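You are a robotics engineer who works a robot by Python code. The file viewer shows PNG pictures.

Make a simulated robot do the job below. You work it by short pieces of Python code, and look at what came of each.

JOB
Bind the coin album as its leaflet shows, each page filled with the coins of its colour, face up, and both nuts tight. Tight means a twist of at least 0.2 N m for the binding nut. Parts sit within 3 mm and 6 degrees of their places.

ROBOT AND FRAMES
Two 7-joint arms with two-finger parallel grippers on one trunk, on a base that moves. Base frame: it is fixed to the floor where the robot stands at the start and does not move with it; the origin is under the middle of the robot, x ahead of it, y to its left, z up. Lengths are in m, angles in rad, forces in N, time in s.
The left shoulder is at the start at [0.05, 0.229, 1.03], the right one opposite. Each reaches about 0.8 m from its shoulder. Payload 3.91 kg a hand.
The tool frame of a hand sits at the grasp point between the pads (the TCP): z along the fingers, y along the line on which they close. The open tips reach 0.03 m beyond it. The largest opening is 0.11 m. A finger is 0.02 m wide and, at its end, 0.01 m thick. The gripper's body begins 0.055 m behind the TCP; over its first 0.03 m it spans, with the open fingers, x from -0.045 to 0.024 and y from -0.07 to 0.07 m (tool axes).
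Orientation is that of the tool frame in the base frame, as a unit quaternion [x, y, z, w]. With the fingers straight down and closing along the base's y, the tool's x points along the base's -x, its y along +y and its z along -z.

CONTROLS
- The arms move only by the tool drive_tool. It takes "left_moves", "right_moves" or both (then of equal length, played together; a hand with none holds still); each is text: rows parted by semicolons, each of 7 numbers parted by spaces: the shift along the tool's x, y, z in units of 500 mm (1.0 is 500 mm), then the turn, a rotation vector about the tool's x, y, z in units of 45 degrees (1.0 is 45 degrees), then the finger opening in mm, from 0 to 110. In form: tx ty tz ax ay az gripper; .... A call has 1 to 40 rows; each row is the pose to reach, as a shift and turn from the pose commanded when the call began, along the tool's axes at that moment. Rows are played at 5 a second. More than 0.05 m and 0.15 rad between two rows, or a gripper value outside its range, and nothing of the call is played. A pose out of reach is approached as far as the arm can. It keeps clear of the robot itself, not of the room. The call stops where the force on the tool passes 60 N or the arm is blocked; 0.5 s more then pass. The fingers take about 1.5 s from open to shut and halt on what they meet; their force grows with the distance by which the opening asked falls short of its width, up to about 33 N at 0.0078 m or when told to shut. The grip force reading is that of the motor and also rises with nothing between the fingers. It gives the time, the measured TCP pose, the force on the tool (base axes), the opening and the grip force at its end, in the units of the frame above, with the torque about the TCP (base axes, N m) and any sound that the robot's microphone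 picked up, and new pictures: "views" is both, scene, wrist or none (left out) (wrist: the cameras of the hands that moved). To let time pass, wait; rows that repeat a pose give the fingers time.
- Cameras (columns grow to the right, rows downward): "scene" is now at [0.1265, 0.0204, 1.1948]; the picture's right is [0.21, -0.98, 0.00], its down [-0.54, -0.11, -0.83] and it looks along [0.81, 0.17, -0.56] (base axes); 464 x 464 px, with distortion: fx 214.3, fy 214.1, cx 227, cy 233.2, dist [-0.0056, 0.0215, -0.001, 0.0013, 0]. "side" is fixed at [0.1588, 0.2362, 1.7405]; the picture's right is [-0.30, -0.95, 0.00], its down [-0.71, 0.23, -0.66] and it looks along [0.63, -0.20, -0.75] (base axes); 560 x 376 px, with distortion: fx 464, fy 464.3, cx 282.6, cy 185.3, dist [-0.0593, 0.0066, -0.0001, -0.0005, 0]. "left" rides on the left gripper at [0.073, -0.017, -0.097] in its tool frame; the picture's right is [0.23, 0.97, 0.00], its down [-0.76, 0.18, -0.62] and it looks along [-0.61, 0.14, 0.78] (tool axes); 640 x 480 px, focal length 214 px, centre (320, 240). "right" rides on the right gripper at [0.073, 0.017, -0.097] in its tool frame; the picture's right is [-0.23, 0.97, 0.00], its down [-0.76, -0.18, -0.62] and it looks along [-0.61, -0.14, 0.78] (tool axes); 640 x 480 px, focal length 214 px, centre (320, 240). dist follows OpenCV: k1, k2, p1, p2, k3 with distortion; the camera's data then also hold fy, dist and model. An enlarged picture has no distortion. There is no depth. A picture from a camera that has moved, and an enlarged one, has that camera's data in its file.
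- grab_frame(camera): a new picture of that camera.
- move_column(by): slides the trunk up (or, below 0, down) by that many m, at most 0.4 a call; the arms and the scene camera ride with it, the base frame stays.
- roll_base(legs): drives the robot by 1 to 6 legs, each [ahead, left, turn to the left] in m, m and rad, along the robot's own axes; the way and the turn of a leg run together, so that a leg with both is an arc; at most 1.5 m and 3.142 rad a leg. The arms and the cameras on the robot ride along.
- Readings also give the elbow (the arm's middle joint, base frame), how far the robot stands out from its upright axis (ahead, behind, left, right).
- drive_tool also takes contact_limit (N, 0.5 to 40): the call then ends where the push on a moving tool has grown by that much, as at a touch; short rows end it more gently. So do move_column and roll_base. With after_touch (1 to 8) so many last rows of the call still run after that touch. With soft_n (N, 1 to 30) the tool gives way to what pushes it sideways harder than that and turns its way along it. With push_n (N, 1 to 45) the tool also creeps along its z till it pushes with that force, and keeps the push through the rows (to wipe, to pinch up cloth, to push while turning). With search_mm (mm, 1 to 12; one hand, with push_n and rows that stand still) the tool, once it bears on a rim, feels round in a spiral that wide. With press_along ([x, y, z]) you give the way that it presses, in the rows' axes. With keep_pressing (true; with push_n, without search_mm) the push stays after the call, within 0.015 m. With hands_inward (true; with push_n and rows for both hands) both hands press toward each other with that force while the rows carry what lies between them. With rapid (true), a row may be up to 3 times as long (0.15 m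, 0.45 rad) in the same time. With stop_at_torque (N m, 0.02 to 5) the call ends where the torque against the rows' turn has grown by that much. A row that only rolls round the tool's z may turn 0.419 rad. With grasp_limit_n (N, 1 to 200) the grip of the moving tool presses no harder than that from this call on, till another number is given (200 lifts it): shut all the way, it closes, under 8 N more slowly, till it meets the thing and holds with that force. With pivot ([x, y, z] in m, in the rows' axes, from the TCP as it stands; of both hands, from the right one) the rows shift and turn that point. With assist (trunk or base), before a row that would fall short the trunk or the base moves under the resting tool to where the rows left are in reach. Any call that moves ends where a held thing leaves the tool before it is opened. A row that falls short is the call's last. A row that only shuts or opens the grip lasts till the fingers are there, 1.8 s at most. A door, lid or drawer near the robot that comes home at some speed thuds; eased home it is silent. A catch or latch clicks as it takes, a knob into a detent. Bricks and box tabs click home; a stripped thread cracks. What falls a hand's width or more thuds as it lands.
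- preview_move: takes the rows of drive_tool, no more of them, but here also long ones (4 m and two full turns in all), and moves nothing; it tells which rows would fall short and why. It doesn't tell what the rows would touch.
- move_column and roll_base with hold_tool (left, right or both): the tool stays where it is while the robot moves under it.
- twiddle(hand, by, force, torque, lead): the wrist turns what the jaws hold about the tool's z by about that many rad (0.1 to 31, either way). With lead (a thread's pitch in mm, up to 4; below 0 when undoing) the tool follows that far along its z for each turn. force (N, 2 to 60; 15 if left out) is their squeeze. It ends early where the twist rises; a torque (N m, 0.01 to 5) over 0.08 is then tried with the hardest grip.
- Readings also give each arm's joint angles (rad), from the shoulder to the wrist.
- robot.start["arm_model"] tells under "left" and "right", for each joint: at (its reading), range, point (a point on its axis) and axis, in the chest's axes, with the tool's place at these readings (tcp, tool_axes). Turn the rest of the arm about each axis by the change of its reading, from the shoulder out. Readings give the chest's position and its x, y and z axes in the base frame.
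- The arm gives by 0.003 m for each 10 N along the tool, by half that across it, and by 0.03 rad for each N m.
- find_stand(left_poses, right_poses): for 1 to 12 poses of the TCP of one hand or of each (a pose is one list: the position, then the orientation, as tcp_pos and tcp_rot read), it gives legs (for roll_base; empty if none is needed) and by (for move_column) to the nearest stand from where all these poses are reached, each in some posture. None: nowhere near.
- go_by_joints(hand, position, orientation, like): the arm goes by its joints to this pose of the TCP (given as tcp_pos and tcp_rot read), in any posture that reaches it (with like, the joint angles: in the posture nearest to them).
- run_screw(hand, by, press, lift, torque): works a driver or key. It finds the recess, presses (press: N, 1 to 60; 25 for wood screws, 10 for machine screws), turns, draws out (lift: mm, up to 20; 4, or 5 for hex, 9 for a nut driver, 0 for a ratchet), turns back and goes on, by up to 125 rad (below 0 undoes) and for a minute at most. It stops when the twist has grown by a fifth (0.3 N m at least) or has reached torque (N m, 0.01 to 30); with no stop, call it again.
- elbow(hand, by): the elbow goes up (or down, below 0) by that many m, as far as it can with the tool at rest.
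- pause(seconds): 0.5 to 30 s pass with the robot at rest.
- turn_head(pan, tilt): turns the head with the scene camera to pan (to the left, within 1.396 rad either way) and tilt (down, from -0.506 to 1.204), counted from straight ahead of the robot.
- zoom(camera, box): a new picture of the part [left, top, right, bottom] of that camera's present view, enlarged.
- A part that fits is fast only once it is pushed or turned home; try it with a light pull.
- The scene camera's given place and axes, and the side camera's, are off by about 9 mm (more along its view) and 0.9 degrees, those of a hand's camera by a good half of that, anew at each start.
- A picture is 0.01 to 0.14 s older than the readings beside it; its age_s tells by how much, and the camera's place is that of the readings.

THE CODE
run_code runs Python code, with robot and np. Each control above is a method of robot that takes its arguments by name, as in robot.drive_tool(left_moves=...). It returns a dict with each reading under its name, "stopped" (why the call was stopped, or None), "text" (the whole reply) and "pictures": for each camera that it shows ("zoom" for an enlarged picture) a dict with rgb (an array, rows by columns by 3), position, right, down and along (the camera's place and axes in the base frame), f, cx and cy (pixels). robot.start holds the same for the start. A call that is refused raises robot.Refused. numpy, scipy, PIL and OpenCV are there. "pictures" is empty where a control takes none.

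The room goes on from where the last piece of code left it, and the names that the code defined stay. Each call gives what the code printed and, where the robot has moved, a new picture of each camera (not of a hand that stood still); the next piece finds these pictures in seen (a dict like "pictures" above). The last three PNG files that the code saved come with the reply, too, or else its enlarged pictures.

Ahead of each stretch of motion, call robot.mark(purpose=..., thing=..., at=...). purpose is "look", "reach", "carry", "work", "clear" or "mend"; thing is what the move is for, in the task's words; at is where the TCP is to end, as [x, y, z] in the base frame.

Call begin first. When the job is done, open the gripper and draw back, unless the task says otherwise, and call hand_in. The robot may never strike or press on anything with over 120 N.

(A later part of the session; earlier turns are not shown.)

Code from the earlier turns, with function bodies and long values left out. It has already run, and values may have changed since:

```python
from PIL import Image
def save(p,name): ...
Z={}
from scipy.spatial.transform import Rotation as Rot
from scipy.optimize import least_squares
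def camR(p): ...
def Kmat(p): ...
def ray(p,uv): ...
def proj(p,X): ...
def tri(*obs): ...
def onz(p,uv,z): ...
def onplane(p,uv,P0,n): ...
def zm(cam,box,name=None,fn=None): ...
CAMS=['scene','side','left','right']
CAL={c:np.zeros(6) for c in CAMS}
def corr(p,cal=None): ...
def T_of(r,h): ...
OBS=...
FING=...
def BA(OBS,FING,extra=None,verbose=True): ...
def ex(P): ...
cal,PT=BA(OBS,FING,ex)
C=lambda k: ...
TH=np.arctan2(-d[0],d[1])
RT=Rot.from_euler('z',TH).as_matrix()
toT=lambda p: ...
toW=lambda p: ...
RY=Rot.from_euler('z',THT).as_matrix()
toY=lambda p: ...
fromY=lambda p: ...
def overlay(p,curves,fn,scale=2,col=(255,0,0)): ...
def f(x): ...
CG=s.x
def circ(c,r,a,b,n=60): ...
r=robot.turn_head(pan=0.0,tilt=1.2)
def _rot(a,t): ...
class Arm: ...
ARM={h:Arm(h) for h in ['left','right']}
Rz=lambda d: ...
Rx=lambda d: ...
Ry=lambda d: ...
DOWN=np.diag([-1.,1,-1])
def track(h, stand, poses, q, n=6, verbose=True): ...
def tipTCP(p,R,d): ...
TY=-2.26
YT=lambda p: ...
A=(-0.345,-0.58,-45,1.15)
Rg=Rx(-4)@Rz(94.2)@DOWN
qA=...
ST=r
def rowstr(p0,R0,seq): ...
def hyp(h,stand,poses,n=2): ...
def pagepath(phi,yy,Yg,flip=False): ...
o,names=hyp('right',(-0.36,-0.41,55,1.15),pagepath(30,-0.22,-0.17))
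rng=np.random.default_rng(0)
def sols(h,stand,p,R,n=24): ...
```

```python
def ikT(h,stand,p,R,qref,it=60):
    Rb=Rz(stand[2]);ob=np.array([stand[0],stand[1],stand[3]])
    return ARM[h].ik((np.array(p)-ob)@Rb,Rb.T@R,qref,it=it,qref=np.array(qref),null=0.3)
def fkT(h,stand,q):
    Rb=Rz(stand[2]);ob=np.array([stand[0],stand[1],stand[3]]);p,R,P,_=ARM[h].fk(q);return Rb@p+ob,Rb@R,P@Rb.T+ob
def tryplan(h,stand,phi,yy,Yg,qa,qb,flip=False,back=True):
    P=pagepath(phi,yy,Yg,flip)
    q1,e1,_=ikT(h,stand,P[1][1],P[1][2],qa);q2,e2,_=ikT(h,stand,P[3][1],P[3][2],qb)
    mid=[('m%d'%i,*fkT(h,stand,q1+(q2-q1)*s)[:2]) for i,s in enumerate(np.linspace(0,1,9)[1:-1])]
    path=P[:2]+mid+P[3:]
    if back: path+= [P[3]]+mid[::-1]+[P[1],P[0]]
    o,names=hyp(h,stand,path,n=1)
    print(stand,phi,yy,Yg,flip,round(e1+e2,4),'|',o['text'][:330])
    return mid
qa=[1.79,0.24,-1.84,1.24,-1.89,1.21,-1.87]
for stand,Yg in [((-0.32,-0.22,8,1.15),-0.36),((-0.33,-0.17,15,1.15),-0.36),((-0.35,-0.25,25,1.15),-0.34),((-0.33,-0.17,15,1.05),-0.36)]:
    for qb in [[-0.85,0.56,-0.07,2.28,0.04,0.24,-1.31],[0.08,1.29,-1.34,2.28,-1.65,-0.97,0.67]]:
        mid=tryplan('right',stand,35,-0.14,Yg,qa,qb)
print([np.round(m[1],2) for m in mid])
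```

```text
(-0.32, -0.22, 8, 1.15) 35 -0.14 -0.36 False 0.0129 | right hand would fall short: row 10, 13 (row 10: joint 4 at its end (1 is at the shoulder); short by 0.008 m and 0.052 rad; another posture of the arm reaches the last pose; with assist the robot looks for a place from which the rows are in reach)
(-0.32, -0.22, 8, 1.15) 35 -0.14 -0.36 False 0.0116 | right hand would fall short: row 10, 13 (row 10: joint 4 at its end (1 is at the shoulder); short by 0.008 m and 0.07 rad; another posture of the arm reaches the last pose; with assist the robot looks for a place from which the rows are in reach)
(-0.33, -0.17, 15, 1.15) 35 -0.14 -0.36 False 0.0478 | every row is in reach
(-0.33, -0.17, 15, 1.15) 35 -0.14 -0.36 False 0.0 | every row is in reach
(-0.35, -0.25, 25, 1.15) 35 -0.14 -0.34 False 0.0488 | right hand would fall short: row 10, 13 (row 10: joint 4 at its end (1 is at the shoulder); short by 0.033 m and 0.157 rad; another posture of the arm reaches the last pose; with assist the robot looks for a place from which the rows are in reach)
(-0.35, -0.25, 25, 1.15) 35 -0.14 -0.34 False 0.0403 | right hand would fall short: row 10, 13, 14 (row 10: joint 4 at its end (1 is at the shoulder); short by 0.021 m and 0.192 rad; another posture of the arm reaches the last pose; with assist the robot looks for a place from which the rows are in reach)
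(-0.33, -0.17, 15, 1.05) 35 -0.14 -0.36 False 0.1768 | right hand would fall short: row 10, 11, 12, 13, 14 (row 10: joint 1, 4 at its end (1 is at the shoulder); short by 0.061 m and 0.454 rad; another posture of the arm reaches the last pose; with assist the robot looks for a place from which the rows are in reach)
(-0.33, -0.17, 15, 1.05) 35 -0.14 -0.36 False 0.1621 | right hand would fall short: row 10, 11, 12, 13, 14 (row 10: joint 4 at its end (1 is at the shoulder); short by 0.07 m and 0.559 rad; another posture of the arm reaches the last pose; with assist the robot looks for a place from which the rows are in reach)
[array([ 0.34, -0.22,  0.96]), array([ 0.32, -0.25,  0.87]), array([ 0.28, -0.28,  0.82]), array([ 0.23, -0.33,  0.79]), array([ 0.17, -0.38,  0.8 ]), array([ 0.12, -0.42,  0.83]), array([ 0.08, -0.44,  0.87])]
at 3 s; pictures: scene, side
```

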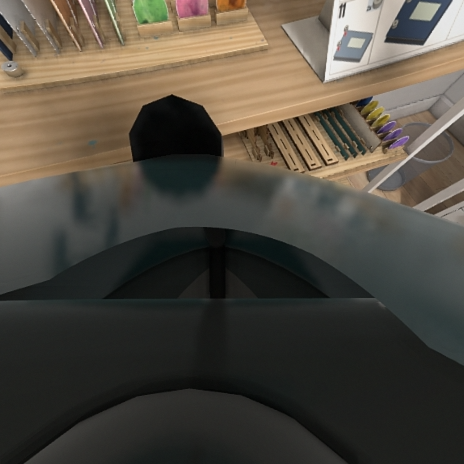

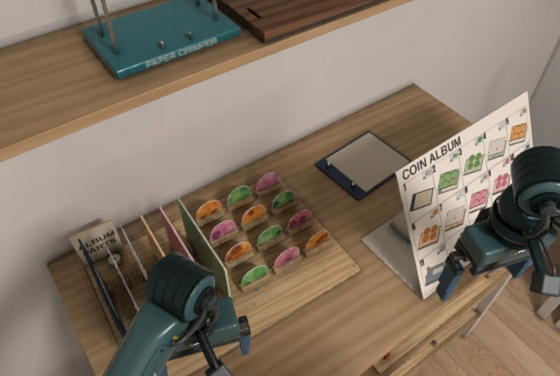

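```python
def sdbox(P,c,h,R=np.eye(3)):
    q=np.abs((P-c)@R)-h
    return np.linalg.norm(np.maximum(q,0),axis=1)+np.minimum(q.max(1),0)
RTY=Rz(TY)
OB={}
OB['table']=((0.285,-0.575,0.8425),(0.285,0.575,0.015),np.eye(3))
OB['tray']=(YT([0.17,-0.248,0.863]),(0.17,0.248,0.0055),RTY)
OB['shelf']=((0.46,-0.6,1.40),(0.11,0.9,0.064),np.eye(3))
OB['wall']=((0.67,-0.6,1.2),(0.1,2,1.2),np.eye(3))
OB['lwall']=((0,0.46,1.2),(2,0.1,1.2),np.eye(3))
lv=np.array([0.181-0.031,0,1.124-0.86]);la=np.degrees(np.arctan2(lv[0],lv[2]))
OB['leaflet']=((0.106,-0.817,0.992),(0.003,0.207,np.linalg.norm(lv)/2),Ry(la))
OB['strut']=((0.14,-0.817,0.91),(0.08,0.17,0.05),np.eye(3))
OB['sign']=(YT([0.345,-0.06,0.91]),(0.02,0.055,0.045),RTY)
SHEET={'green':-0.218,'pink':-0.1783,'orange':-0.139,'i1':-0.0995,'i2':-0.060,'cover':-0.020}
for k,y in SHEET.items(): OB[k]=(YT([0.168,y,0.947]),(0.103 if k=='cover' else 0.097,0.002,0.081 if k=='cover' else 0.076),RTY)
for i in range(4):
    for j in range(3): OB['c%d%d'%(i,j)]=(YT([CG[0]+i*CG[4],CG[1]-j*CG[5],0.9]),(0.002,0.032,0.032),RTY)
def grid(xs,ys,zs): return np.array([[x,y,z] for x in xs for y in ys for z in zs],float)
def handpts(h,op):
    s=1 if h=='right' else -1;o=op/2000
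    f=np.vstack([grid([-.01,.01],[o,o+.01,-o,-o-.01],[.03,.015,.003]),grid([-.011,.011],[o+.016,-o-.016],[0,-.025,-.05])])
    b=np.vstack([grid([-.045,.024],np.linspace(-.07,.07,7),[-.055,-.085]),grid([-.045,.045],[-.06,0,.06],[-.115])])
    rr,dd,aa=np.array([-.23*s,.97,0]),np.array([-.76,-.18*s,-.62]),np.array([-.61,-.14*s,.78])
    c=np.array([[.073,.017*s,-.097]+a*rr+b_*dd+c_*aa for a in(-.021,.021) for b_ in(-.021,.021) for c_ in(0.002,-.026)])
    return f,b,c
def clear(h,p,R,op,held=None,P=None,skip=()):
    f,b,c=handpts(h,op);parts={'fing':(f@R.T+p,0),'body':(b@R.T+p,0),'cam':(c@R.T+p,0),'wrist':(np.array([p-R[:,2]*d for d in(.15,.19)]),.058)}
    if held is not None: parts['held']=(held@R.T+p,0)
    if P is not None: parts['arm']=(np.array([P[a]+(P[b_]-P[a])*s for a,b_ in((1,3),(3,5)) for s in np.linspace(0,1,9)]),.058)
    out={}
    for n,(Q,r_) in parts.items():
        out[n]=min((sdbox(Q,np.array(c_),np.array(hh),Rb).min()-r_,k) for k,(c_,hh,Rb) in OB.items() if k not in skip)
    return out
def dense(way,blend=0.03):
    # way: list of (p,R,grip[,speed factor]); corners rounded; returns fine samples
    P=[];Q=[];G=[];F=[]
    for a,b in zip(way[:-1],way[1:]):
        rv=Rot.from_matrix(b[1]@a[1].T).as_rotvec();L=max(np.linalg.norm(np.array(b[0])-a[0]),np.linalg.norm(rv)/3,0.002);n=int(np.ceil(L/0.001))
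        s=np.arange(n)/n
        P.append(np.array(a[0])+np.outer(s,np.array(b[0])-a[0]));Q.append((Rot.from_rotvec(np.outer(s,rv))*Rot.from_matrix(a[1])).as_quat());G.append(a[2]+(b[2]-a[2])*s);F.append(np.full(n,b[3] if len(b)>3 else 1.))
    e=way[-1];P=np.vstack(P+[e[0]]);Q=np.vstack(Q+[Rot.from_matrix(e[1]).as_quat()]);G=np.r_[np.concatenate(G),e[2]];F=np.concatenate(F);F=np.r_[F,F[-1]]
    for i in range(1,len(Q)):
        if Q[i]@Q[i-1]<0: Q[i]*=-1
    X=np.c_[P,Q];N=len(X);cs=np.vstack([np.zeros(7),np.cumsum(X,0)]);w0=int(blend/0.001)
    i=np.arange(N);w=np.minimum(w0,np.minimum(i,N-1-i)//2)
    X=(cs[i+w+1]-cs[i-w])/(2*w+1)[:,None]
    return X[:,:3],Rot.from_quat(X[:,3:]),G,F
def timed(way,blend=0.03,v=0.046,w=0.14,acc=0.3):
    P,Rr,G,F=dense(way,blend)
    ds=np.maximum(np.linalg.norm(np.diff(P,axis=0),axis=1)/v,(Rr[1:]*Rr[:-1].inv()).magnitude()/w)+1e-6
    u=F.copy();u[0]=u[-1]=0.08
    for i in range(1,len(u)): u[i]=min(u[i],np.sqrt(u[i-1]**2+2*acc*ds[i-1]))
    for i in range(len(u)-2,-1,-1): u[i]=min(u[i],np.sqrt(u[i+1]**2+2*acc*0.7*ds[i]))
    t=np.r_[0,np.cumsum(ds/((u[1:]+u[:-1])/2))];n=max(1,int(np.ceil(t[-1])));ts=np.arange(1,n+1)*t[-1]/n
    x=np.interp(ts,t,np.arange(len(t)));out=[]
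    for xi in x:
        i=min(int(xi),len(t)-2);s=xi-i
        out.append((P[i]+(P[i+1]-P[i])*s,(Rot.from_rotvec((Rr[i+1]*Rr[i].inv()).as_rotvec()*s)*Rr[i]).as_matrix(),G[i]+(G[i+1]-G[i])*s))
    return out
def check(h,stand,seq,q,held=None,skip=(),show=True):
    Rb=Rz(stand[2]);ob=np.array([stand[0],stand[1],stand[3]]);best={};we=0;mm=(9,0);qs=[]
    for i,(p,R,g) in enumerate(seq):
        q,e,m=ARM[h].ik((p-ob)@Rb,Rb.T@R,q,it=10,null=0.04);we=max(we,e);mm=min(mm,(m,i));qs.append(q)
        P=ARM[h].fk(q)[2]@Rb.T+ob
        for n,(d,k) in clear(h,p,R,g,held,P,skip).items():
            if n not in best or d<best[n][0]: best[n]=(d,k,i)
    if show: print(len(seq),'rows; ikerr %.1f mm; margin %.2f@%d;'%(we*1000,*mm),'; '.join('%s %.0f %s@%d'%(n,d*1000,k,i) for n,(d,k,i) in best.items()),'| q',np.round(q,2))
    return q
def sheetpts(u0,u1,v0,v1,n=9): return grid(np.linspace(u0,u1,n),np.linspace(v0,v1,n),[0])
# back cover: posts midpoint, u axis
pm=(toT(PT['postF'])+toT(PT['postN']))/2;print(pm)
A=(-0.345,-0.58,-45,1.20)
Rg=Rz(-4.2)@Rx(-15)@Rz(90)@DOWN;print(Rg.T)
gp=tipTCP([pm[0],pm[1],0.872],Rg,0.024)
bc=(sheetpts(-0.08,0.08,-0.188,0.017)@Rz(-4.2).T+[pm[0],pm[1],0.8576]-gp)@Rg
p0,R0_,_=fkT('left',A,ARM['left'].q0)
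q=check('left',A,timed([(p0,R0_,110),((0.27,-0.50,1.10),Rz(20)@DOWN,110),(gp-Rg[:,2]*0.09,Rg,110),(gp,Rg,110)]),ARM['left'].q0)
print(p0)
for y in [(430,185),(560,322)]: print(toT(onz(C('L0'),y,0)))
im=Image.fromarray(Z['L0']['rgb']).crop((400,0,640,240)).resize((720,720),Image.LANCZOS);im.save('a.png')
im=Image.fromarray(Z['S0']['rgb']).crop((0,224,240,464)).resize((720,720),Image.LANCZOS);im.save('b.png')
```

```text
[ 0.3915 -0.6915  0.8885]
[[-0.0707 -0.9633  0.2588]
 [-0.9973  0.0732 -0.    ]
 [-0.019  -0.2581 -0.9659]]
22 rows; ikerr 0.0 mm; margin 0.03@0; fing 6 table@21; body 79 leaflet@7; cam 62 leaflet@11; wrist 28 shelf@10; arm 28 shelf@10 | q [ 1.34  0.8  -1.58  0.71 -1.32  1.19 -1.02]
[ 0.1468 -0.7059  1.257 ]
[0.6278 0.436  0.    ]
[2.2919 2.1136 0.    ]
at 3 s; pictures: a.png, b.png
```

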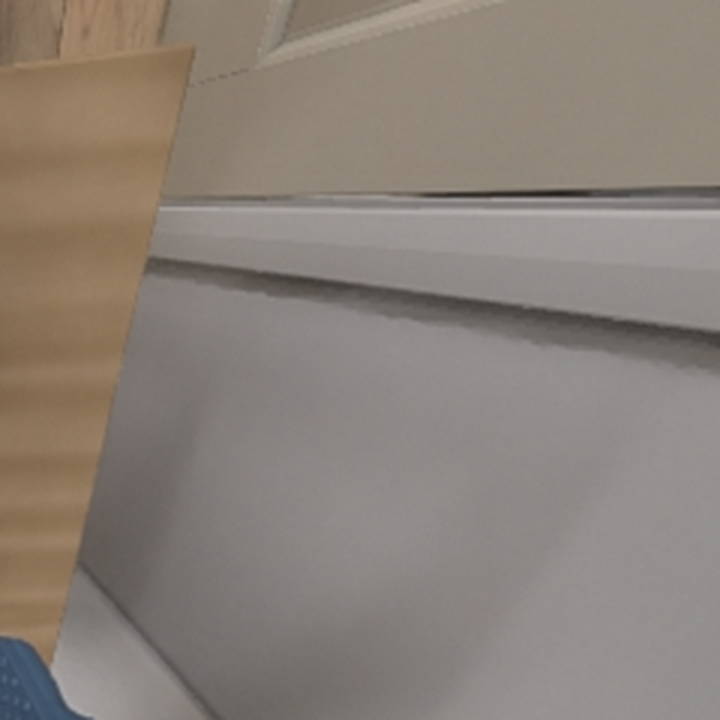

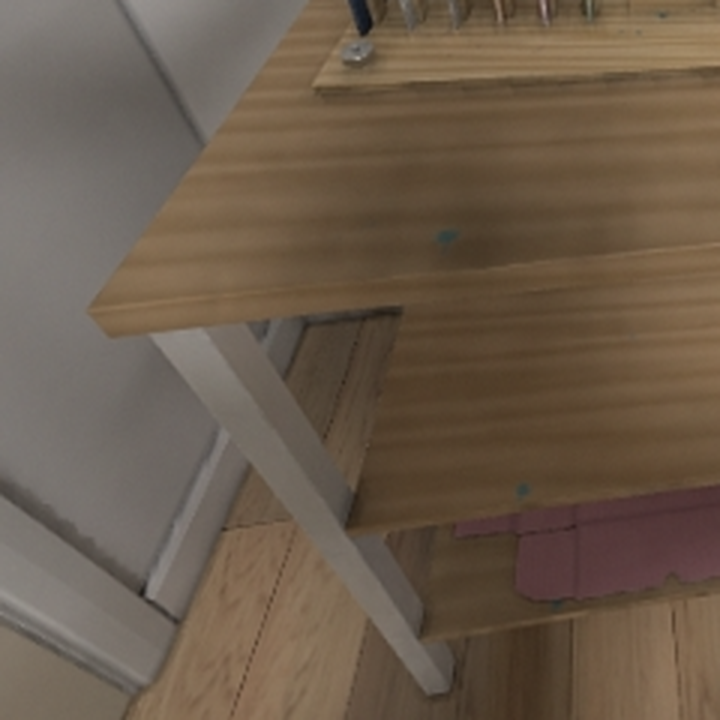

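```python
def stand_now(r=None):
    r=r or ST; c=toT(r['chest position']); ax=np.array(r['chest axes'])[0]
    return (c[0],c[1],np.degrees(np.arctan2(ax[1],ax[0])-TH),c[2])
def leg_to(X,Y,hd):
    s=stand_now();d=(np.array([X-s[0],Y-s[1],0])@Rz(s[2]))[:2];t=np.radians(hd-s[2])
    V=np.eye(2) if abs(t)<1e-4 else np.array([[np.sin(t)/t,-(1-np.cos(t))/t],[(1-np.cos(t))/t,np.sin(t)/t]])
    a=np.linalg.solve(V,d);return [float(a[0]),float(a[1]),float(t)]
def poseT(h,r=None):
    p,R=T_of(r or ST,h);return toT(p),RT.T@R
def brief(r,hs=('left','right')):
    print('t',r['t'],'stopped:',r['stopped'],'stand',np.round(stand_now(r),3))
    for h in hs:
        if h+'_tcp_pos' in r:
            p,R=poseT(h,r);print(h,'T',p,'z',R[:,2],'w',r[h+'_gripper_width'],'gf',r[h+'_grip_force'],'F',np.round(RT.T@np.array(r[h+'_wrist_force']),1),'M',np.round(RT.T@np.array(r[h+'_wrist_torque']),2),'q',r[h+'_joint angles'],'elb',np.round(toT(r[h+'_elbow']),2))
    known=('t:','left_','right_','trunk','robot x','stands','chest','head')
    for l in r['text'].split('\n'):
        if not l.startswith(known): print('>>',l)
robot.mark(purpose='reach',thing='back cover',at=[float(x) for x in toW(gp)])
ST=robot.turn_head(pan=0.3,tilt=0.68)
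ST=robot.move_column(by=0.17);brief(ST)
leg=leg_to(-0.345,-0.58,-45);print(leg)
ST=robot.roll_base(legs=[leg]);brief(ST);print(ST['stands out'])
```

```text
t 6.8 stopped: None stand [ -0.39   -0.272 -18.459   1.199]
left T [ 0.1071 -0.1648  1.2571] z [-0.0019  0.0006 -1.    ] w 0.1104 gf 0.1 F [ 0.1 -0.   0.4] M [-0.01  0.04 -0.01] q [2.094, 0.833, -1.508, 1.569, -1.19, 2.009, -2.307] elb [-0.02  0.07  1.31]
right T [-0.0638 -0.5312  1.3504] z [ 0.  0. -1.] w 0.11 gf 0.0 F [ 0.1 -0.3  0.3] M [0.05 0.06 0.02] q [2.382, 0.515, -1.611, 1.408, -0.888, 2.011, -2.103] elb [-0.27 -0.7   1.4 ]
[0.20186342320871492, -0.24047959793878823, -0.46322615638738457]
t 9.6 stopped: None stand [ -0.345  -0.577 -44.384   1.199]
left T [ 0.1477 -0.6984  1.2568] z [ 0.  0. -1.] w 0.1104 gf 0.0 F [-0.3 -0.1  0. ] M [-0.01  0.01 -0.01] q [2.096, 0.831, -1.508, 1.567, -1.19, 2.011, -2.307] elb [ 0.14 -0.43  1.31]
right T [-0.1665 -0.953   1.3521] z [ 0.0017 -0.001  -1.    ] w 0.11 gf 0.0 F [ 0.2 -0.2  0.2] M [ 0.02 -0.02 -0.01] q [2.384, 0.513, -1.611, 1.407, -0.887, 2.012, -2.103] elb [-0.42 -1.01  1.4 ]
[0.485, 0.295, 0.509, 0.427]
at 10 s; pictures: scene, right, left, side
```

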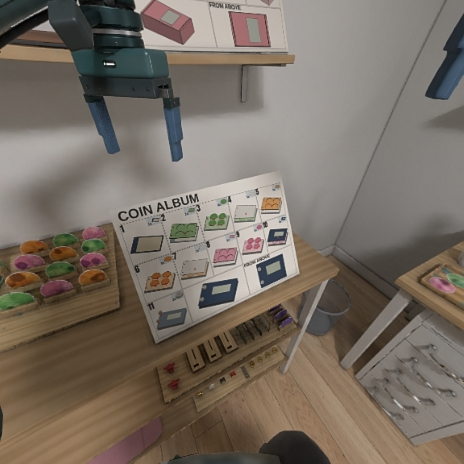

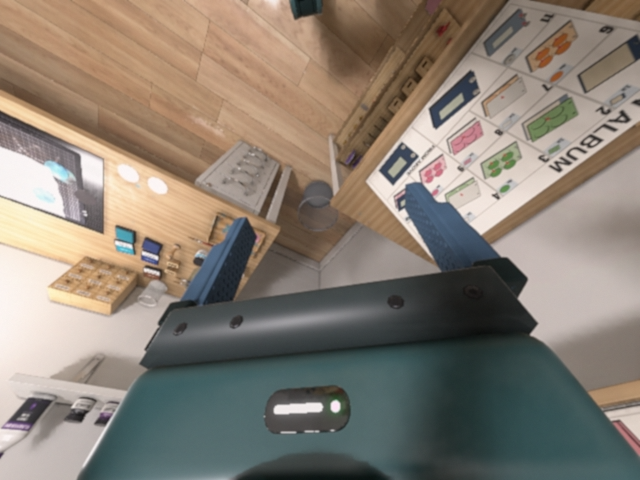

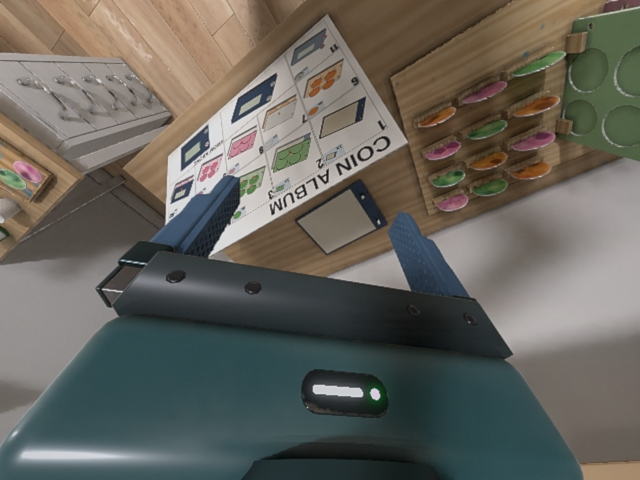

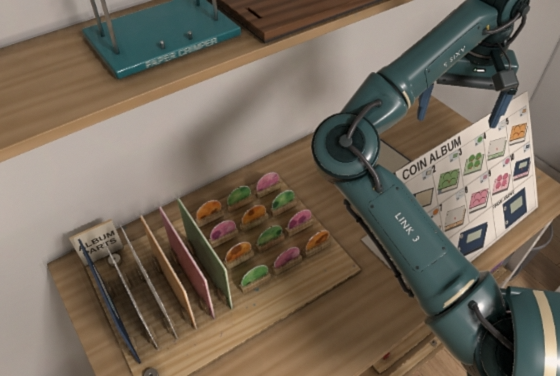

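```python
for k in ['scene','left','right','side']:
    Z['A_'+k]=dict(seen[k]);Z['A_'+k]['cam']=k
zm('left',[285,170,400,260],'lA_bc','a.png')
zm('left',[385,10,640,225],'lA_tray','b.png')
zm('side',[60,190,260,376],'dA_pages','c.png')
print(proj(C('lA_bc'),[PT['postF'],PT['postN'],PT['bcFL']]))
print(proj(C('lA_tray'),[PT['trayFR'],PT['spot1'],PT['spot2'],PT['spot3'],PT['gNearBot'],PT['leafTL']]))
print(proj(C('dA_pages'),[PT['nut1'],PT['gNearBot'],PT['pNearBot'],PT['oNearBot'],PT['gFarTop']]))
```

```text
[[519.9283 274.5621]
 [435.2612 143.2758]
 [562.2906 279.7971]]
[[ 87.0397 142.969 ]
 [388.9525  93.1305]
 [101.1195 159.5937]
 [180.6521 149.858 ]
 [499.6238  17.1669]
 [126.1076 291.3956]]
[[264.7571 370.3427]
 [425.7557 234.541 ]
 [391.8957 255.0199]
 [356.7186 275.9242]
 [320.7438  17.2257]]
at 10 s; pictures: a.png, b.png, c.png
```

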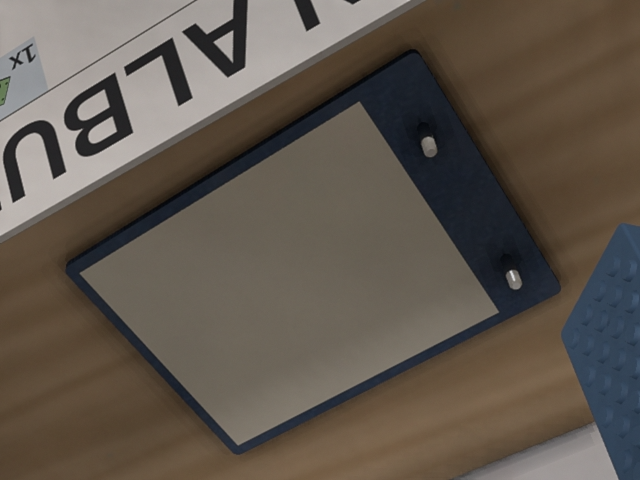

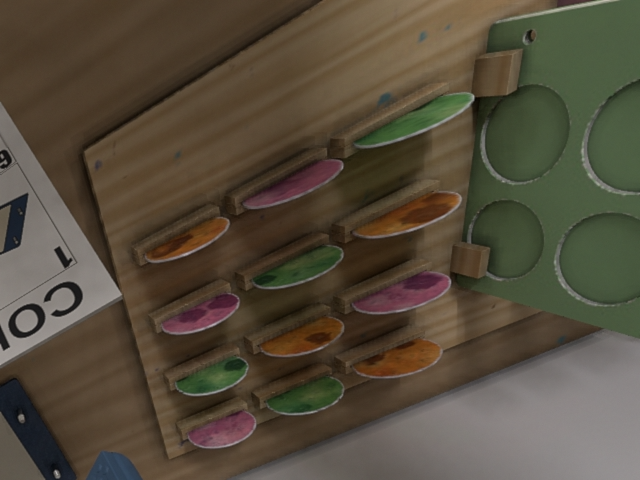

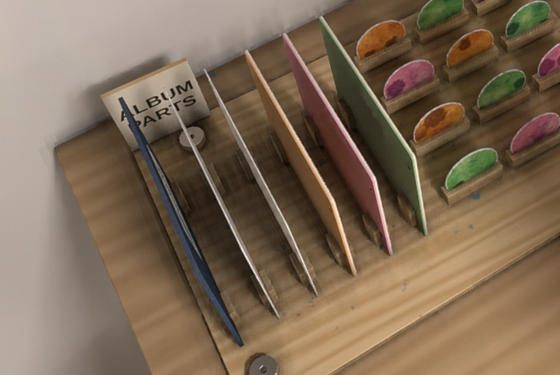

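```python
from scipy.sparse import lil_matrix
def BA2(OBS,FING,extra=None,verbose=True):
    names=list(OBS);keys=sorted({k for n in names for k,_,_ in OBS[n]}|{f[0] for f in FING});ki={k:i for i,k in enumerate(keys)}
    R0s=np.array([camR(Z[k]) for k in keys]);P0s=np.array([Z[k]['position'] for k in keys]);ci=np.array([CAMS.index(Z[k]['cam']) for k in keys]);fs=np.array([Z[k]['f'] for k in keys])
    def norm(k,u,v):
        o,d=ray(Z[k],(u,v));c=camR(Z[k]).T@d;return c[:2]/c[2]
    ok=np.array([ki[k] for n in names for k,u,v in OBS[n]]+[ki[f[0]] for f in FING]);op=np.array([i for i,n in enumerate(names) for _ in OBS[n]])
    on=np.array([norm(k,u,v) for n in names for k,u,v in OBS[n]]+[norm(*f[:3]) for f in FING]);sg=np.r_[np.full(len(op),1.2),np.full(len(FING),3.)]
    lab=[(n,k) for n in names for k,_,_ in OBS[n]]+[('fing',f[0]) for f in FING]
    X0=np.array([tri(*[(corr(Z[k]),(u,v)) for k,u,v in OBS[n]])[0] for n in names])
    nk=len(keys);x0=np.r_[np.concatenate([CAL[c] for c in CAMS]),0.009,0.03,X0.ravel()]
    sig=np.array([[.005,.005,.008,.01,.01,.01]]*2+[[.003,.003,.004,.006,.006,.006]]*2)
    def f(x):
        cal=x[:24].reshape(4,6);xf,zf=x[24:26];X=x[26:].reshape(-1,3)
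        Rc=R0s@Rot.from_rotvec(cal[ci,3:]).as_matrix();Pc=P0s+np.einsum('kij,kj->ki',R0s,cal[ci,:3])
        W=np.vstack([X[op]]+[p+R@[sx*xf,sy*h,zf] for _,_,_,p,R,sx,sy,h in FING])
        c=np.einsum('nij,ni->nj',Rc[ok],W-Pc[ok]);e=(c[:,:2]/c[:,2:]-on)*(fs[ok]/sg)[:,None]
        return np.r_[e.ravel(),(cal/sig).ravel(),(xf-.01)/.001,(zf-.03)/.0005,extra(dict(zip(names,X))) if extra else []]
    s=least_squares(f,x0,loss='soft_l1',x_scale=0.01,max_nfev=40)
    e=f(s.x)[:2*len(ok)].reshape(-1,2);cal={c:s.x[6*i:6*i+6].copy() for i,c in enumerate(CAMS)}
    if verbose:
        print('rms',e.std(),[(l,np.round(r,1).tolist()) for r,l in zip(e,lab) if np.abs(r).max()>1.8])
        for c in CAMS: print(c,cal[c])
    return cal,dict(zip(names,s.x[26:].reshape(-1,3)))
def add(n,*o): OBS.setdefault(n,[]).extend(o)
add('postF',('lA_bc',515,283));add('postN',('lA_bc',430,150));add('bcFL',('lA_bc',560,290))
add('linNL',('lA_bc',360,101),('side_cover',282,317),('s0c',249,267));add('linFL',('lA_bc',498,312),('side_cover',104,175));add('linFR',('lA_bc',238,445),('side_cover',298,55),('s0c',344,146))
add('trayFR',('lA_tray',83,150));add('spot1',('lA_tray',385,99));add('spot2',('lA_tray',98,164));add('spot3',('lA_tray',178,156));add('leafTL',('lA_tray',122,297))
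add('nut1',('dA_pages',264,369));add('nut2',('dA_pages',192,136),('side_pages',229,232));del OBS['nut2']
add('gNearBot',('dA_pages',426,235));add('pNearBot',('dA_pages',391,255));add('oNearBot',('dA_pages',355,275))
add('gHoleL',('lA_tray',530,37),('r0a',351,225))
del OBS['gHoleL']
cal,PT=BA2(OBS,FING,ex);CAL.update(cal)
for n in ['postF','postN','bcFL','linNL','linFL','linFR','trayFR','trayFL','tabspot','tabFL','nut1','gFarTop','leafTL']: print(n,toT(PT[n]))
zb=PT['linNL'][2]
print([toT(onz(C('lA_bc'),uv,zb)) for uv in [(415,48),(562,291),(236,457),(65,268),(80,270)]])
P0=fromY([0,toY(PT['gFarTop'])[1]-.002,0])
def fitcircle(P):
    A_=np.c_[2*P,np.ones(len(P))];s=np.linalg.lstsq(A_,(P**2).sum(1),rcond=None)[0];return s[:2],np.sqrt(s[2]+s[:2]@s[:2])
for pts in [[(533,84),(570,128),(553,169),(518,185),(480,148),(490,108)],[(507,199),(544,238),(533,268),(503,280),(470,225)],[(608,212),(554,262),(570,297),(607,308),(570,227)],[(582,150),(600,105),(600,185)]]:
    print(fitcircle(np.array([toY(onplane(C('lA_tray'),uv,P0,RY[:,1]))[[0,2]] for uv in pts])))
print('hole',toY(onplane(C('lA_tray'),(530,37),P0,RY[:,1])))
print('nut2',toT(onz(C('side_pages'),(229,232),0.879)),toT(onz(C('dA_pages'),(192,136),0.879)))
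```

```text
rms 0.5682554572419534 [(('fing', 'r0b'), [0.7, 2.1])]
scene [ 0.0071 -0.0022  0.0132  0.002   0.0049  0.0026]
side [ 0.0079  0.0036  0.0056  0.0027 -0.0033 -0.0142]
left [ 0.0004  0.0012 -0.0062 -0.0032 -0.0016 -0.003 ]
right [-0.0017 -0.0002 -0.0013 -0.0059 -0.0003 -0.0076]
postF [ 0.4404 -0.6905  0.8857]
postN [ 0.3507 -0.697   0.8858]
bcFL [ 0.4761 -0.6741  0.8589]
linNL [ 0.3228 -0.7167  0.8615]
linFL [ 0.4719 -0.7072  0.8593]
linFR [ 0.4833 -0.8756  0.8605]
trayFR [ 0.16   -0.5538  0.8657]
trayFL [ 0.1787 -0.0561  0.8666]
tabspot [ 0.0233 -0.1882  0.8567]
tabFL [-0.0009  0.0005  0.8566]
nut1 [ 0.2084 -0.0859  0.8792]
gFarTop [ 0.4372 -0.2846  1.0193]
leafTL [ 0.1817 -0.6111  1.1226]
[array([ 0.3123, -0.6838,  0.8615]), array([ 0.4757, -0.673 ,  0.8615]), array([ 0.4908, -0.8811,  0.8615]), array([ 0.3281, -0.8904,  0.8615]), array([ 0.3331, -0.8844,  0.8615])]
(array([0.1449, 0.9061]), np.float64(0.0339712544642022))
(array([0.2224, 0.9066]), np.float64(0.033225827261447544))
(array([0.2234, 0.9829]), np.float64(0.0341258321779669))
(array([0.1438, 0.9827]), np.float64(0.033344696076462524))
hole [ 0.0836 -0.2193  0.8997]
nut2 [ 0.4839 -0.1276  0.879 ] [ 0.4843 -0.1277  0.879 ]
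at 10 s; pictures: none, as the robot has not moved
```

```python
def toWseq(seq): return [(toW(p),RT@R,g) for p,R,g in seq]
def pad(seq,n): return seq+[seq[-1]]*(n-len(seq))
def play(seqs,preview=True,views=None,**kw):
    # seqs: {hand: rows in the table frame}
    global ST
    n=max(len(s) for s in seqs.values());seqs={h:pad(s,n) for h,s in seqs.items()}
    nch=int(np.ceil(n/40));cuts=np.linspace(0,n,nch+1).round().astype(int)
    for a,b in zip(cuts[:-1],cuts[1:]):
        args={h+'_moves':rowstr(*T_of(ST,h),toWseq(s[a:b])) for h,s in seqs.items()}
        if preview:
            t=robot.preview_move(**args)['text']
            if 'every row is in reach' not in t or 'fall short' in t: print('PREVIEW:',t);return None
        if views: args['views']=views
        ST=robot.drive_tool(**args,**kw)
        if ST['stopped']: break
    return ST
def here(h,g=None):
    p,R=poseT(h);return (p,R,ST[h+'_gripper_width']*1000 if g is None else g)
def qnow(h): return np.array(ST[h+'_joint angles'])
def mark(purpose,thing,p): robot.mark(purpose=purpose,thing=thing,at=[round(float(x),4) for x in toW(p)])
pm=(toT(PT['postF'])+toT(PT['postN']))/2;dv=toT(PT['postF'])-toT(PT['postN']);ya=np.degrees(np.arctan2(dv[1],dv[0]));print(pm,ya)
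Rg=Rz(ya)@Rx(-15)@Rz(90)@DOWN
gp=tipTCP([pm[0],pm[1],0.873],Rg,0.024)
way=[here('left',110),((0.20,-0.53,1.17),Rz(-10)@DOWN,110),((0.30,-0.56,1.03),Rx(-10)@Rz(50)@DOWN,110),(gp-Rg[:,2]*0.07,Rg,110)]
seq=timed(way,blend=0.05)
check('left',stand_now(),seq,qnow('left'))
print(robot.preview_move(left_moves=rowstr(*T_of(ST,'left'),toWseq(seq+[(gp,Rg,110)])))['text'])
```

```text
[ 0.3955 -0.6937  0.8857] 4.126221115213671
21 rows; ikerr 0.0 mm; margin 0.03@0; fing 15 leaflet@5; body 71 leaflet@8; cam 38 leaflet@11; wrist 47 shelf@9; arm 47 shelf@9 | q [ 1.48  0.9  -1.59  0.88 -1.38  1.27 -0.78]
every row is in reach
at 10 s; pictures: scene, side
```

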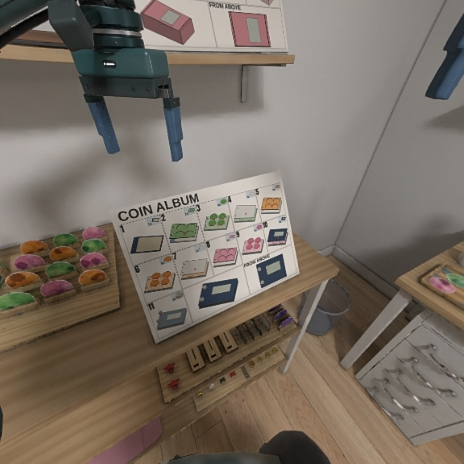

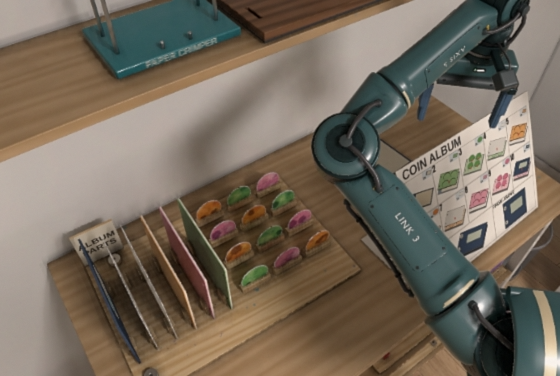

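```python
o,v=ray(C('A_scene'),(250,63));o=toT(o);v=RT.T@v
o2,v2=ray(C('D0'),(200,84));o2=toT(o2);v2=RT.T@v2
s_=np.linalg.solve(np.array([[v[0],-v2[0]],[v[2],-v2[2]]]),(o2-o)[[0,2]]);e=o+v*s_[0];print('shelf front-bottom edge',e)
OB['shelf']=(((e[0]+0.57)/2,-0.6,e[2]+0.06),((0.57-e[0])/2,0.9,0.06),np.eye(3))
way=[here('left',110),((0.17,-0.50,1.20),Rz(-15)@DOWN,110),((0.28,-0.53,1.03),Rx(-8)@Rz(45)@DOWN,110),(gp-Rg[:,2]*0.07,Rg,110)]
seq=timed(way,blend=0.05)
check('left',stand_now(),seq,qnow('left'))
```

```text
shelf front-bottom edge [ 0.3369 -1.0118  1.3411]
22 rows; ikerr 29.0 mm; margin 0.00@4; fing 36 leaflet@7; body 69 leaflet@9; cam 39 leaflet@12; wrist 53 shelf@10; arm 53 shelf@10 | q [ 1.47  0.9  -1.58  0.88 -1.38  1.27 -0.78]
at 10 s; pictures: none, as the robot has not moved
```

```python
way=[here('left',110),((0.22,-0.50,1.20),Ry(-18)@Rz(-15)@DOWN,110),((0.30,-0.53,1.03),Ry(-8)@Rx(-8)@Rz(45)@DOWN,110),(gp-Rg[:,2]*0.07,Rg,110)]
seq=timed(way,blend=0.05)
q=check('left',stand_now(),seq,qnow('left'))
cl=min(min(d for d,k in clear('left',p,R,g).values()) for p,R,g in seq)
if cl>0.025:
    mark('reach','back cover',gp)
    r=play({'left':seq});brief(ST,['left'])
    p=zm('left',[180,80,460,290],'lA2','a.png');print(proj(corr(p),[PT['postF'],PT['postN']]))
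```

```text
23 rows; ikerr 0.0 mm; margin 0.02@5; fing 43 c02@15; body 78 leaflet@15; cam 31 leaflet@13; wrist 61 shelf@10; arm 61 shelf@10 | q [ 1.46  0.9  -1.55  0.88 -1.4   1.29 -0.77]
t 15.2 stopped: None stand [ -0.345  -0.577 -44.399   1.198]
left T [ 0.3937 -0.6691  0.9641] z [ 0.0171 -0.2579 -0.966 ] w 0.1104 gf 0.1 F [ 0.8  0.7 -0.2] M [ 0.02  0.   -0.01] q [1.653, 0.876, -1.972, 0.883, -1.117, 1.162, -0.815] elb [ 0.16 -0.43  1.21]
>> left joints allow a turn about the tool's z of: [2.094, -3.84]
[[208.9631 201.7433]
 [433.159  252.4648]]
at 15 s; pictures: scene, left, side, a.png
```

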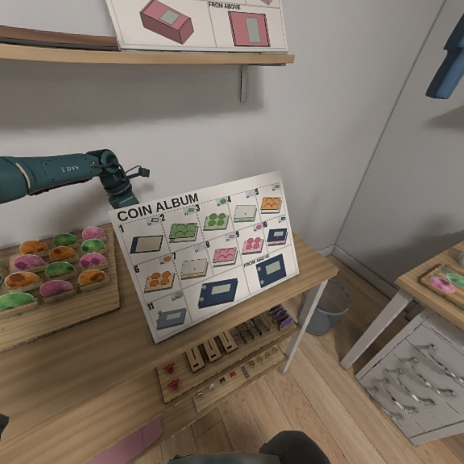

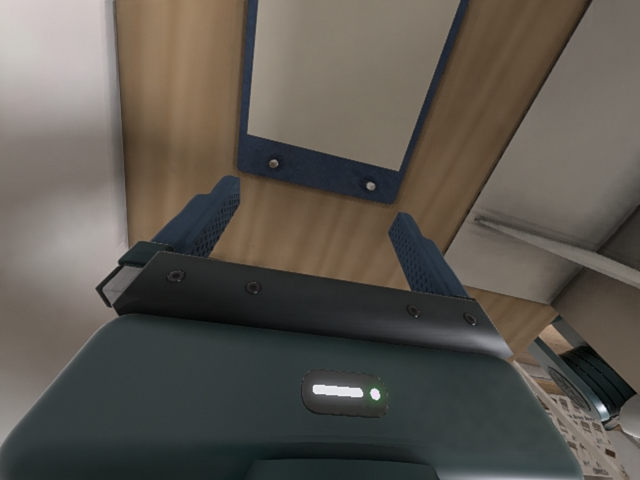

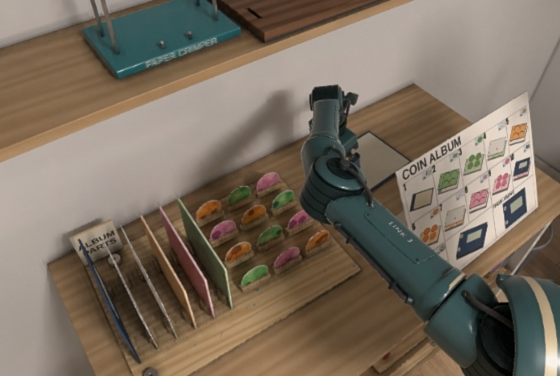

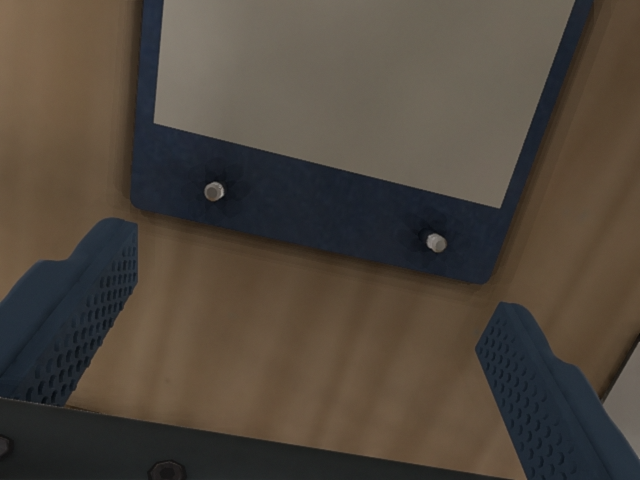

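```python
add('postF',('lA2',213,191));add('postN',('lA2',437,243));add('linNL',('lA2',500,209));add('linFL',('lA2',154,123))
cal,PT=BA2(OBS,FING,ex);CAL.update(cal)
for n in ['postF','postN','bcFL','linNL','linFL','linFR','trayFR','tabspot']: print(n,toT(PT[n]))
zm('left',[255,145,295,180],'lA3','a.png')
```

```text
rms 0.6152387721758382 [(('spot1', 's1b'), [1.9, 1.1]), (('postF', 's1f'), [0.1, -2.0]), (('postN', 'lA_bc'), [0.2, 2.0]), (('fing', 'r0b'), [1.0, 1.8]), (('fing', 'l0a'), [0.1, -2.7]), (('fing', 'l0a'), [1.0, -2.4])]
scene [ 0.0063 -0.0026  0.0133  0.0012  0.0089  0.0033]
side [ 0.0052  0.0027  0.0063  0.0026  0.0009 -0.0131]
left [ 0.0007  0.0019 -0.0054 -0.0024 -0.0062 -0.0023]
right [-0.0013 -0.0001 -0.0017 -0.0064 -0.0042 -0.0062]
postF [ 0.4402 -0.6935  0.8849]
postN [ 0.3508 -0.6997  0.885 ]
bcFL [ 0.4755 -0.6769  0.8585]
linNL [ 0.322  -0.7191  0.8616]
linFL [ 0.4708 -0.7095  0.8595]
linFR [ 0.4818 -0.8783  0.8607]
trayFR [ 0.16   -0.5556  0.8653]
tabspot [ 0.024  -0.189   0.8563]
at 15 s; pictures: a.png
```

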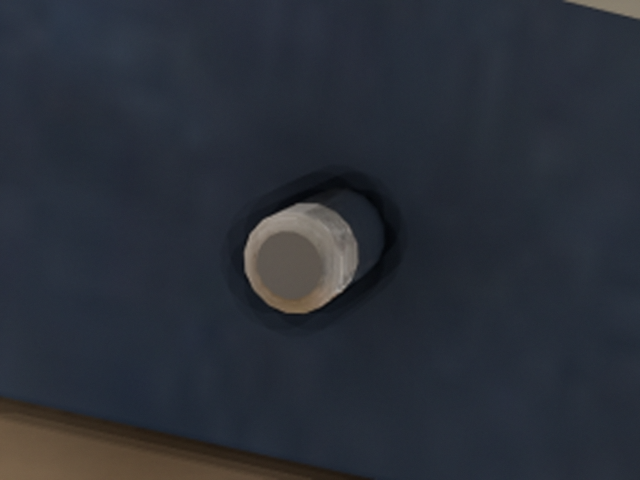

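```python
pm=(toT(PT['postF'])+toT(PT['postN']))/2;dv=toT(PT['postF'])-toT(PT['postN']);ya=np.degrees(np.arctan2(dv[1],dv[0]));print(pm,ya)
p=C('lA3');print('post dia',112/p['f']*np.linalg.norm(PT['postF']-p['position']))
Rg=Rz(ya)@Rx(-15)@Rz(90)@DOWN
gp=tipTCP([pm[0],pm[1],0.8765],Rg,0.020)
mark('reach','back cover',gp)
seq=timed([here('left',110),(gp-Rg[:,2]*0.02,Rg,110,0.6),(gp,Rg,110,0.25)],blend=0.01)
r=play({'left':seq+[(gp,Rg,80)]},grasp_limit_n=200);brief(ST,['left'])
p=zm('left',[180,80,460,290],'lA4','a.png')
```

```text
[ 0.3955 -0.6966  0.8849] 3.968302793685606
post dia 0.007604256495292423
t 17.5 stopped: None stand [ -0.345  -0.577 -44.404   1.198]
left T [ 0.395  -0.6924  0.8964] z [ 0.0174 -0.2569 -0.9663] w 0.0951 gf 32.8 F [ 0.3 -0.2  4.1] M [ 0.11  0.17 -0.06] q [1.471, 0.738, -1.925, 0.679, -1.066, 1.086, -0.911] elb [ 0.16 -0.48  1.17]
>> left joints allow a turn about the tool's z of: [2.094, -4.014]
at 18 s; pictures: scene, left, side, a.png
```

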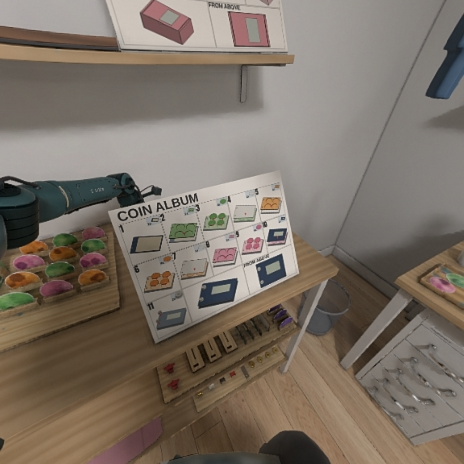

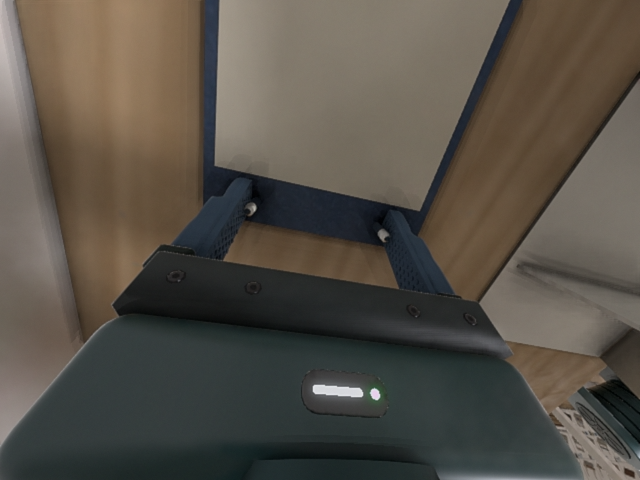

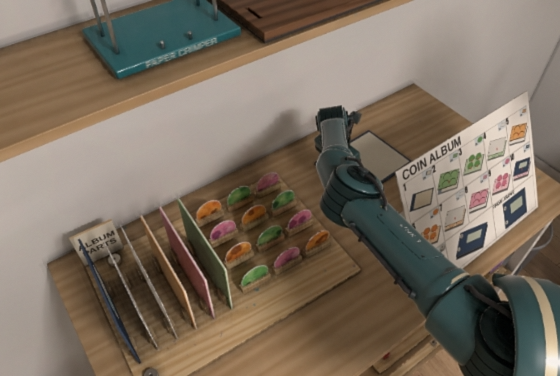

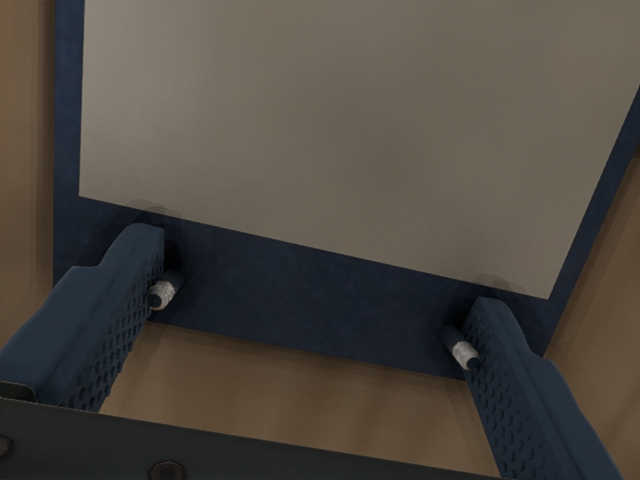

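```python
gp,Rg=poseT('left')
bcp=np.vstack([sheetpts(-0.082,0.082,-0.189,0.018)])@Rz(ya).T+[pm[0],pm[1],0.8565]
bc=(bcp-gp)@Rg; pm_t=(np.array([pm[0],pm[1],0.8565])-gp)@Rg
def bcpose(x,y,dz,turn,pitch=0):
    R=Rz(turn)@Rg; return (np.array([x,y,0.8565+dz])-R@pm_t,R,80)
def carry(Yp):
    return [here('left',80),bcpose(pm[0],pm[1],0.105,0),bcpose(0.36,-0.50,0.105,20),bcpose(0.19,-0.46,0.105,85),bcpose(0.125,-0.47,0.10,125),bcpose(0.085,Yp,0.085,170),bcpose(0.085,Yp,0.02,180-ya)]
for Yp in [-0.45,-0.42]:
    seq=timed(carry(Yp),blend=0.04,v=0.035,w=0.12)
    check('left',stand_now(),seq[4:],qnow('left'),held=bc)
    print(Yp,robot.preview_move(left_moves=rowstr(*T_of(ST,'left'),toWseq(seq[1::2]+[seq[-1]])))['text'])
```

```text
31 rows; ikerr 37.9 mm; margin 0.00@27; fing 27 table@30; body 48 leaflet@20; cam 129 wall@0; wrist 69 leaflet@30; held 8 tray@30; arm 69 leaflet@30 | q [ 0.98  1.66 -1.43  2.39 -1.88  1.49  3.  ]
-0.45 every row is in reach
31 rows; ikerr 14.1 mm; margin 0.00@29; fing 27 table@30; body 49 leaflet@19; cam 129 wall@0; wrist 83 leaflet@19; held 8 tray@30; arm 89 shelf@0 | q [ 0.95  1.78 -1.46  2.41 -1.89  1.42  3.  ]
-0.42 every row is in reach
at 18 s; pictures: scene, side
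```

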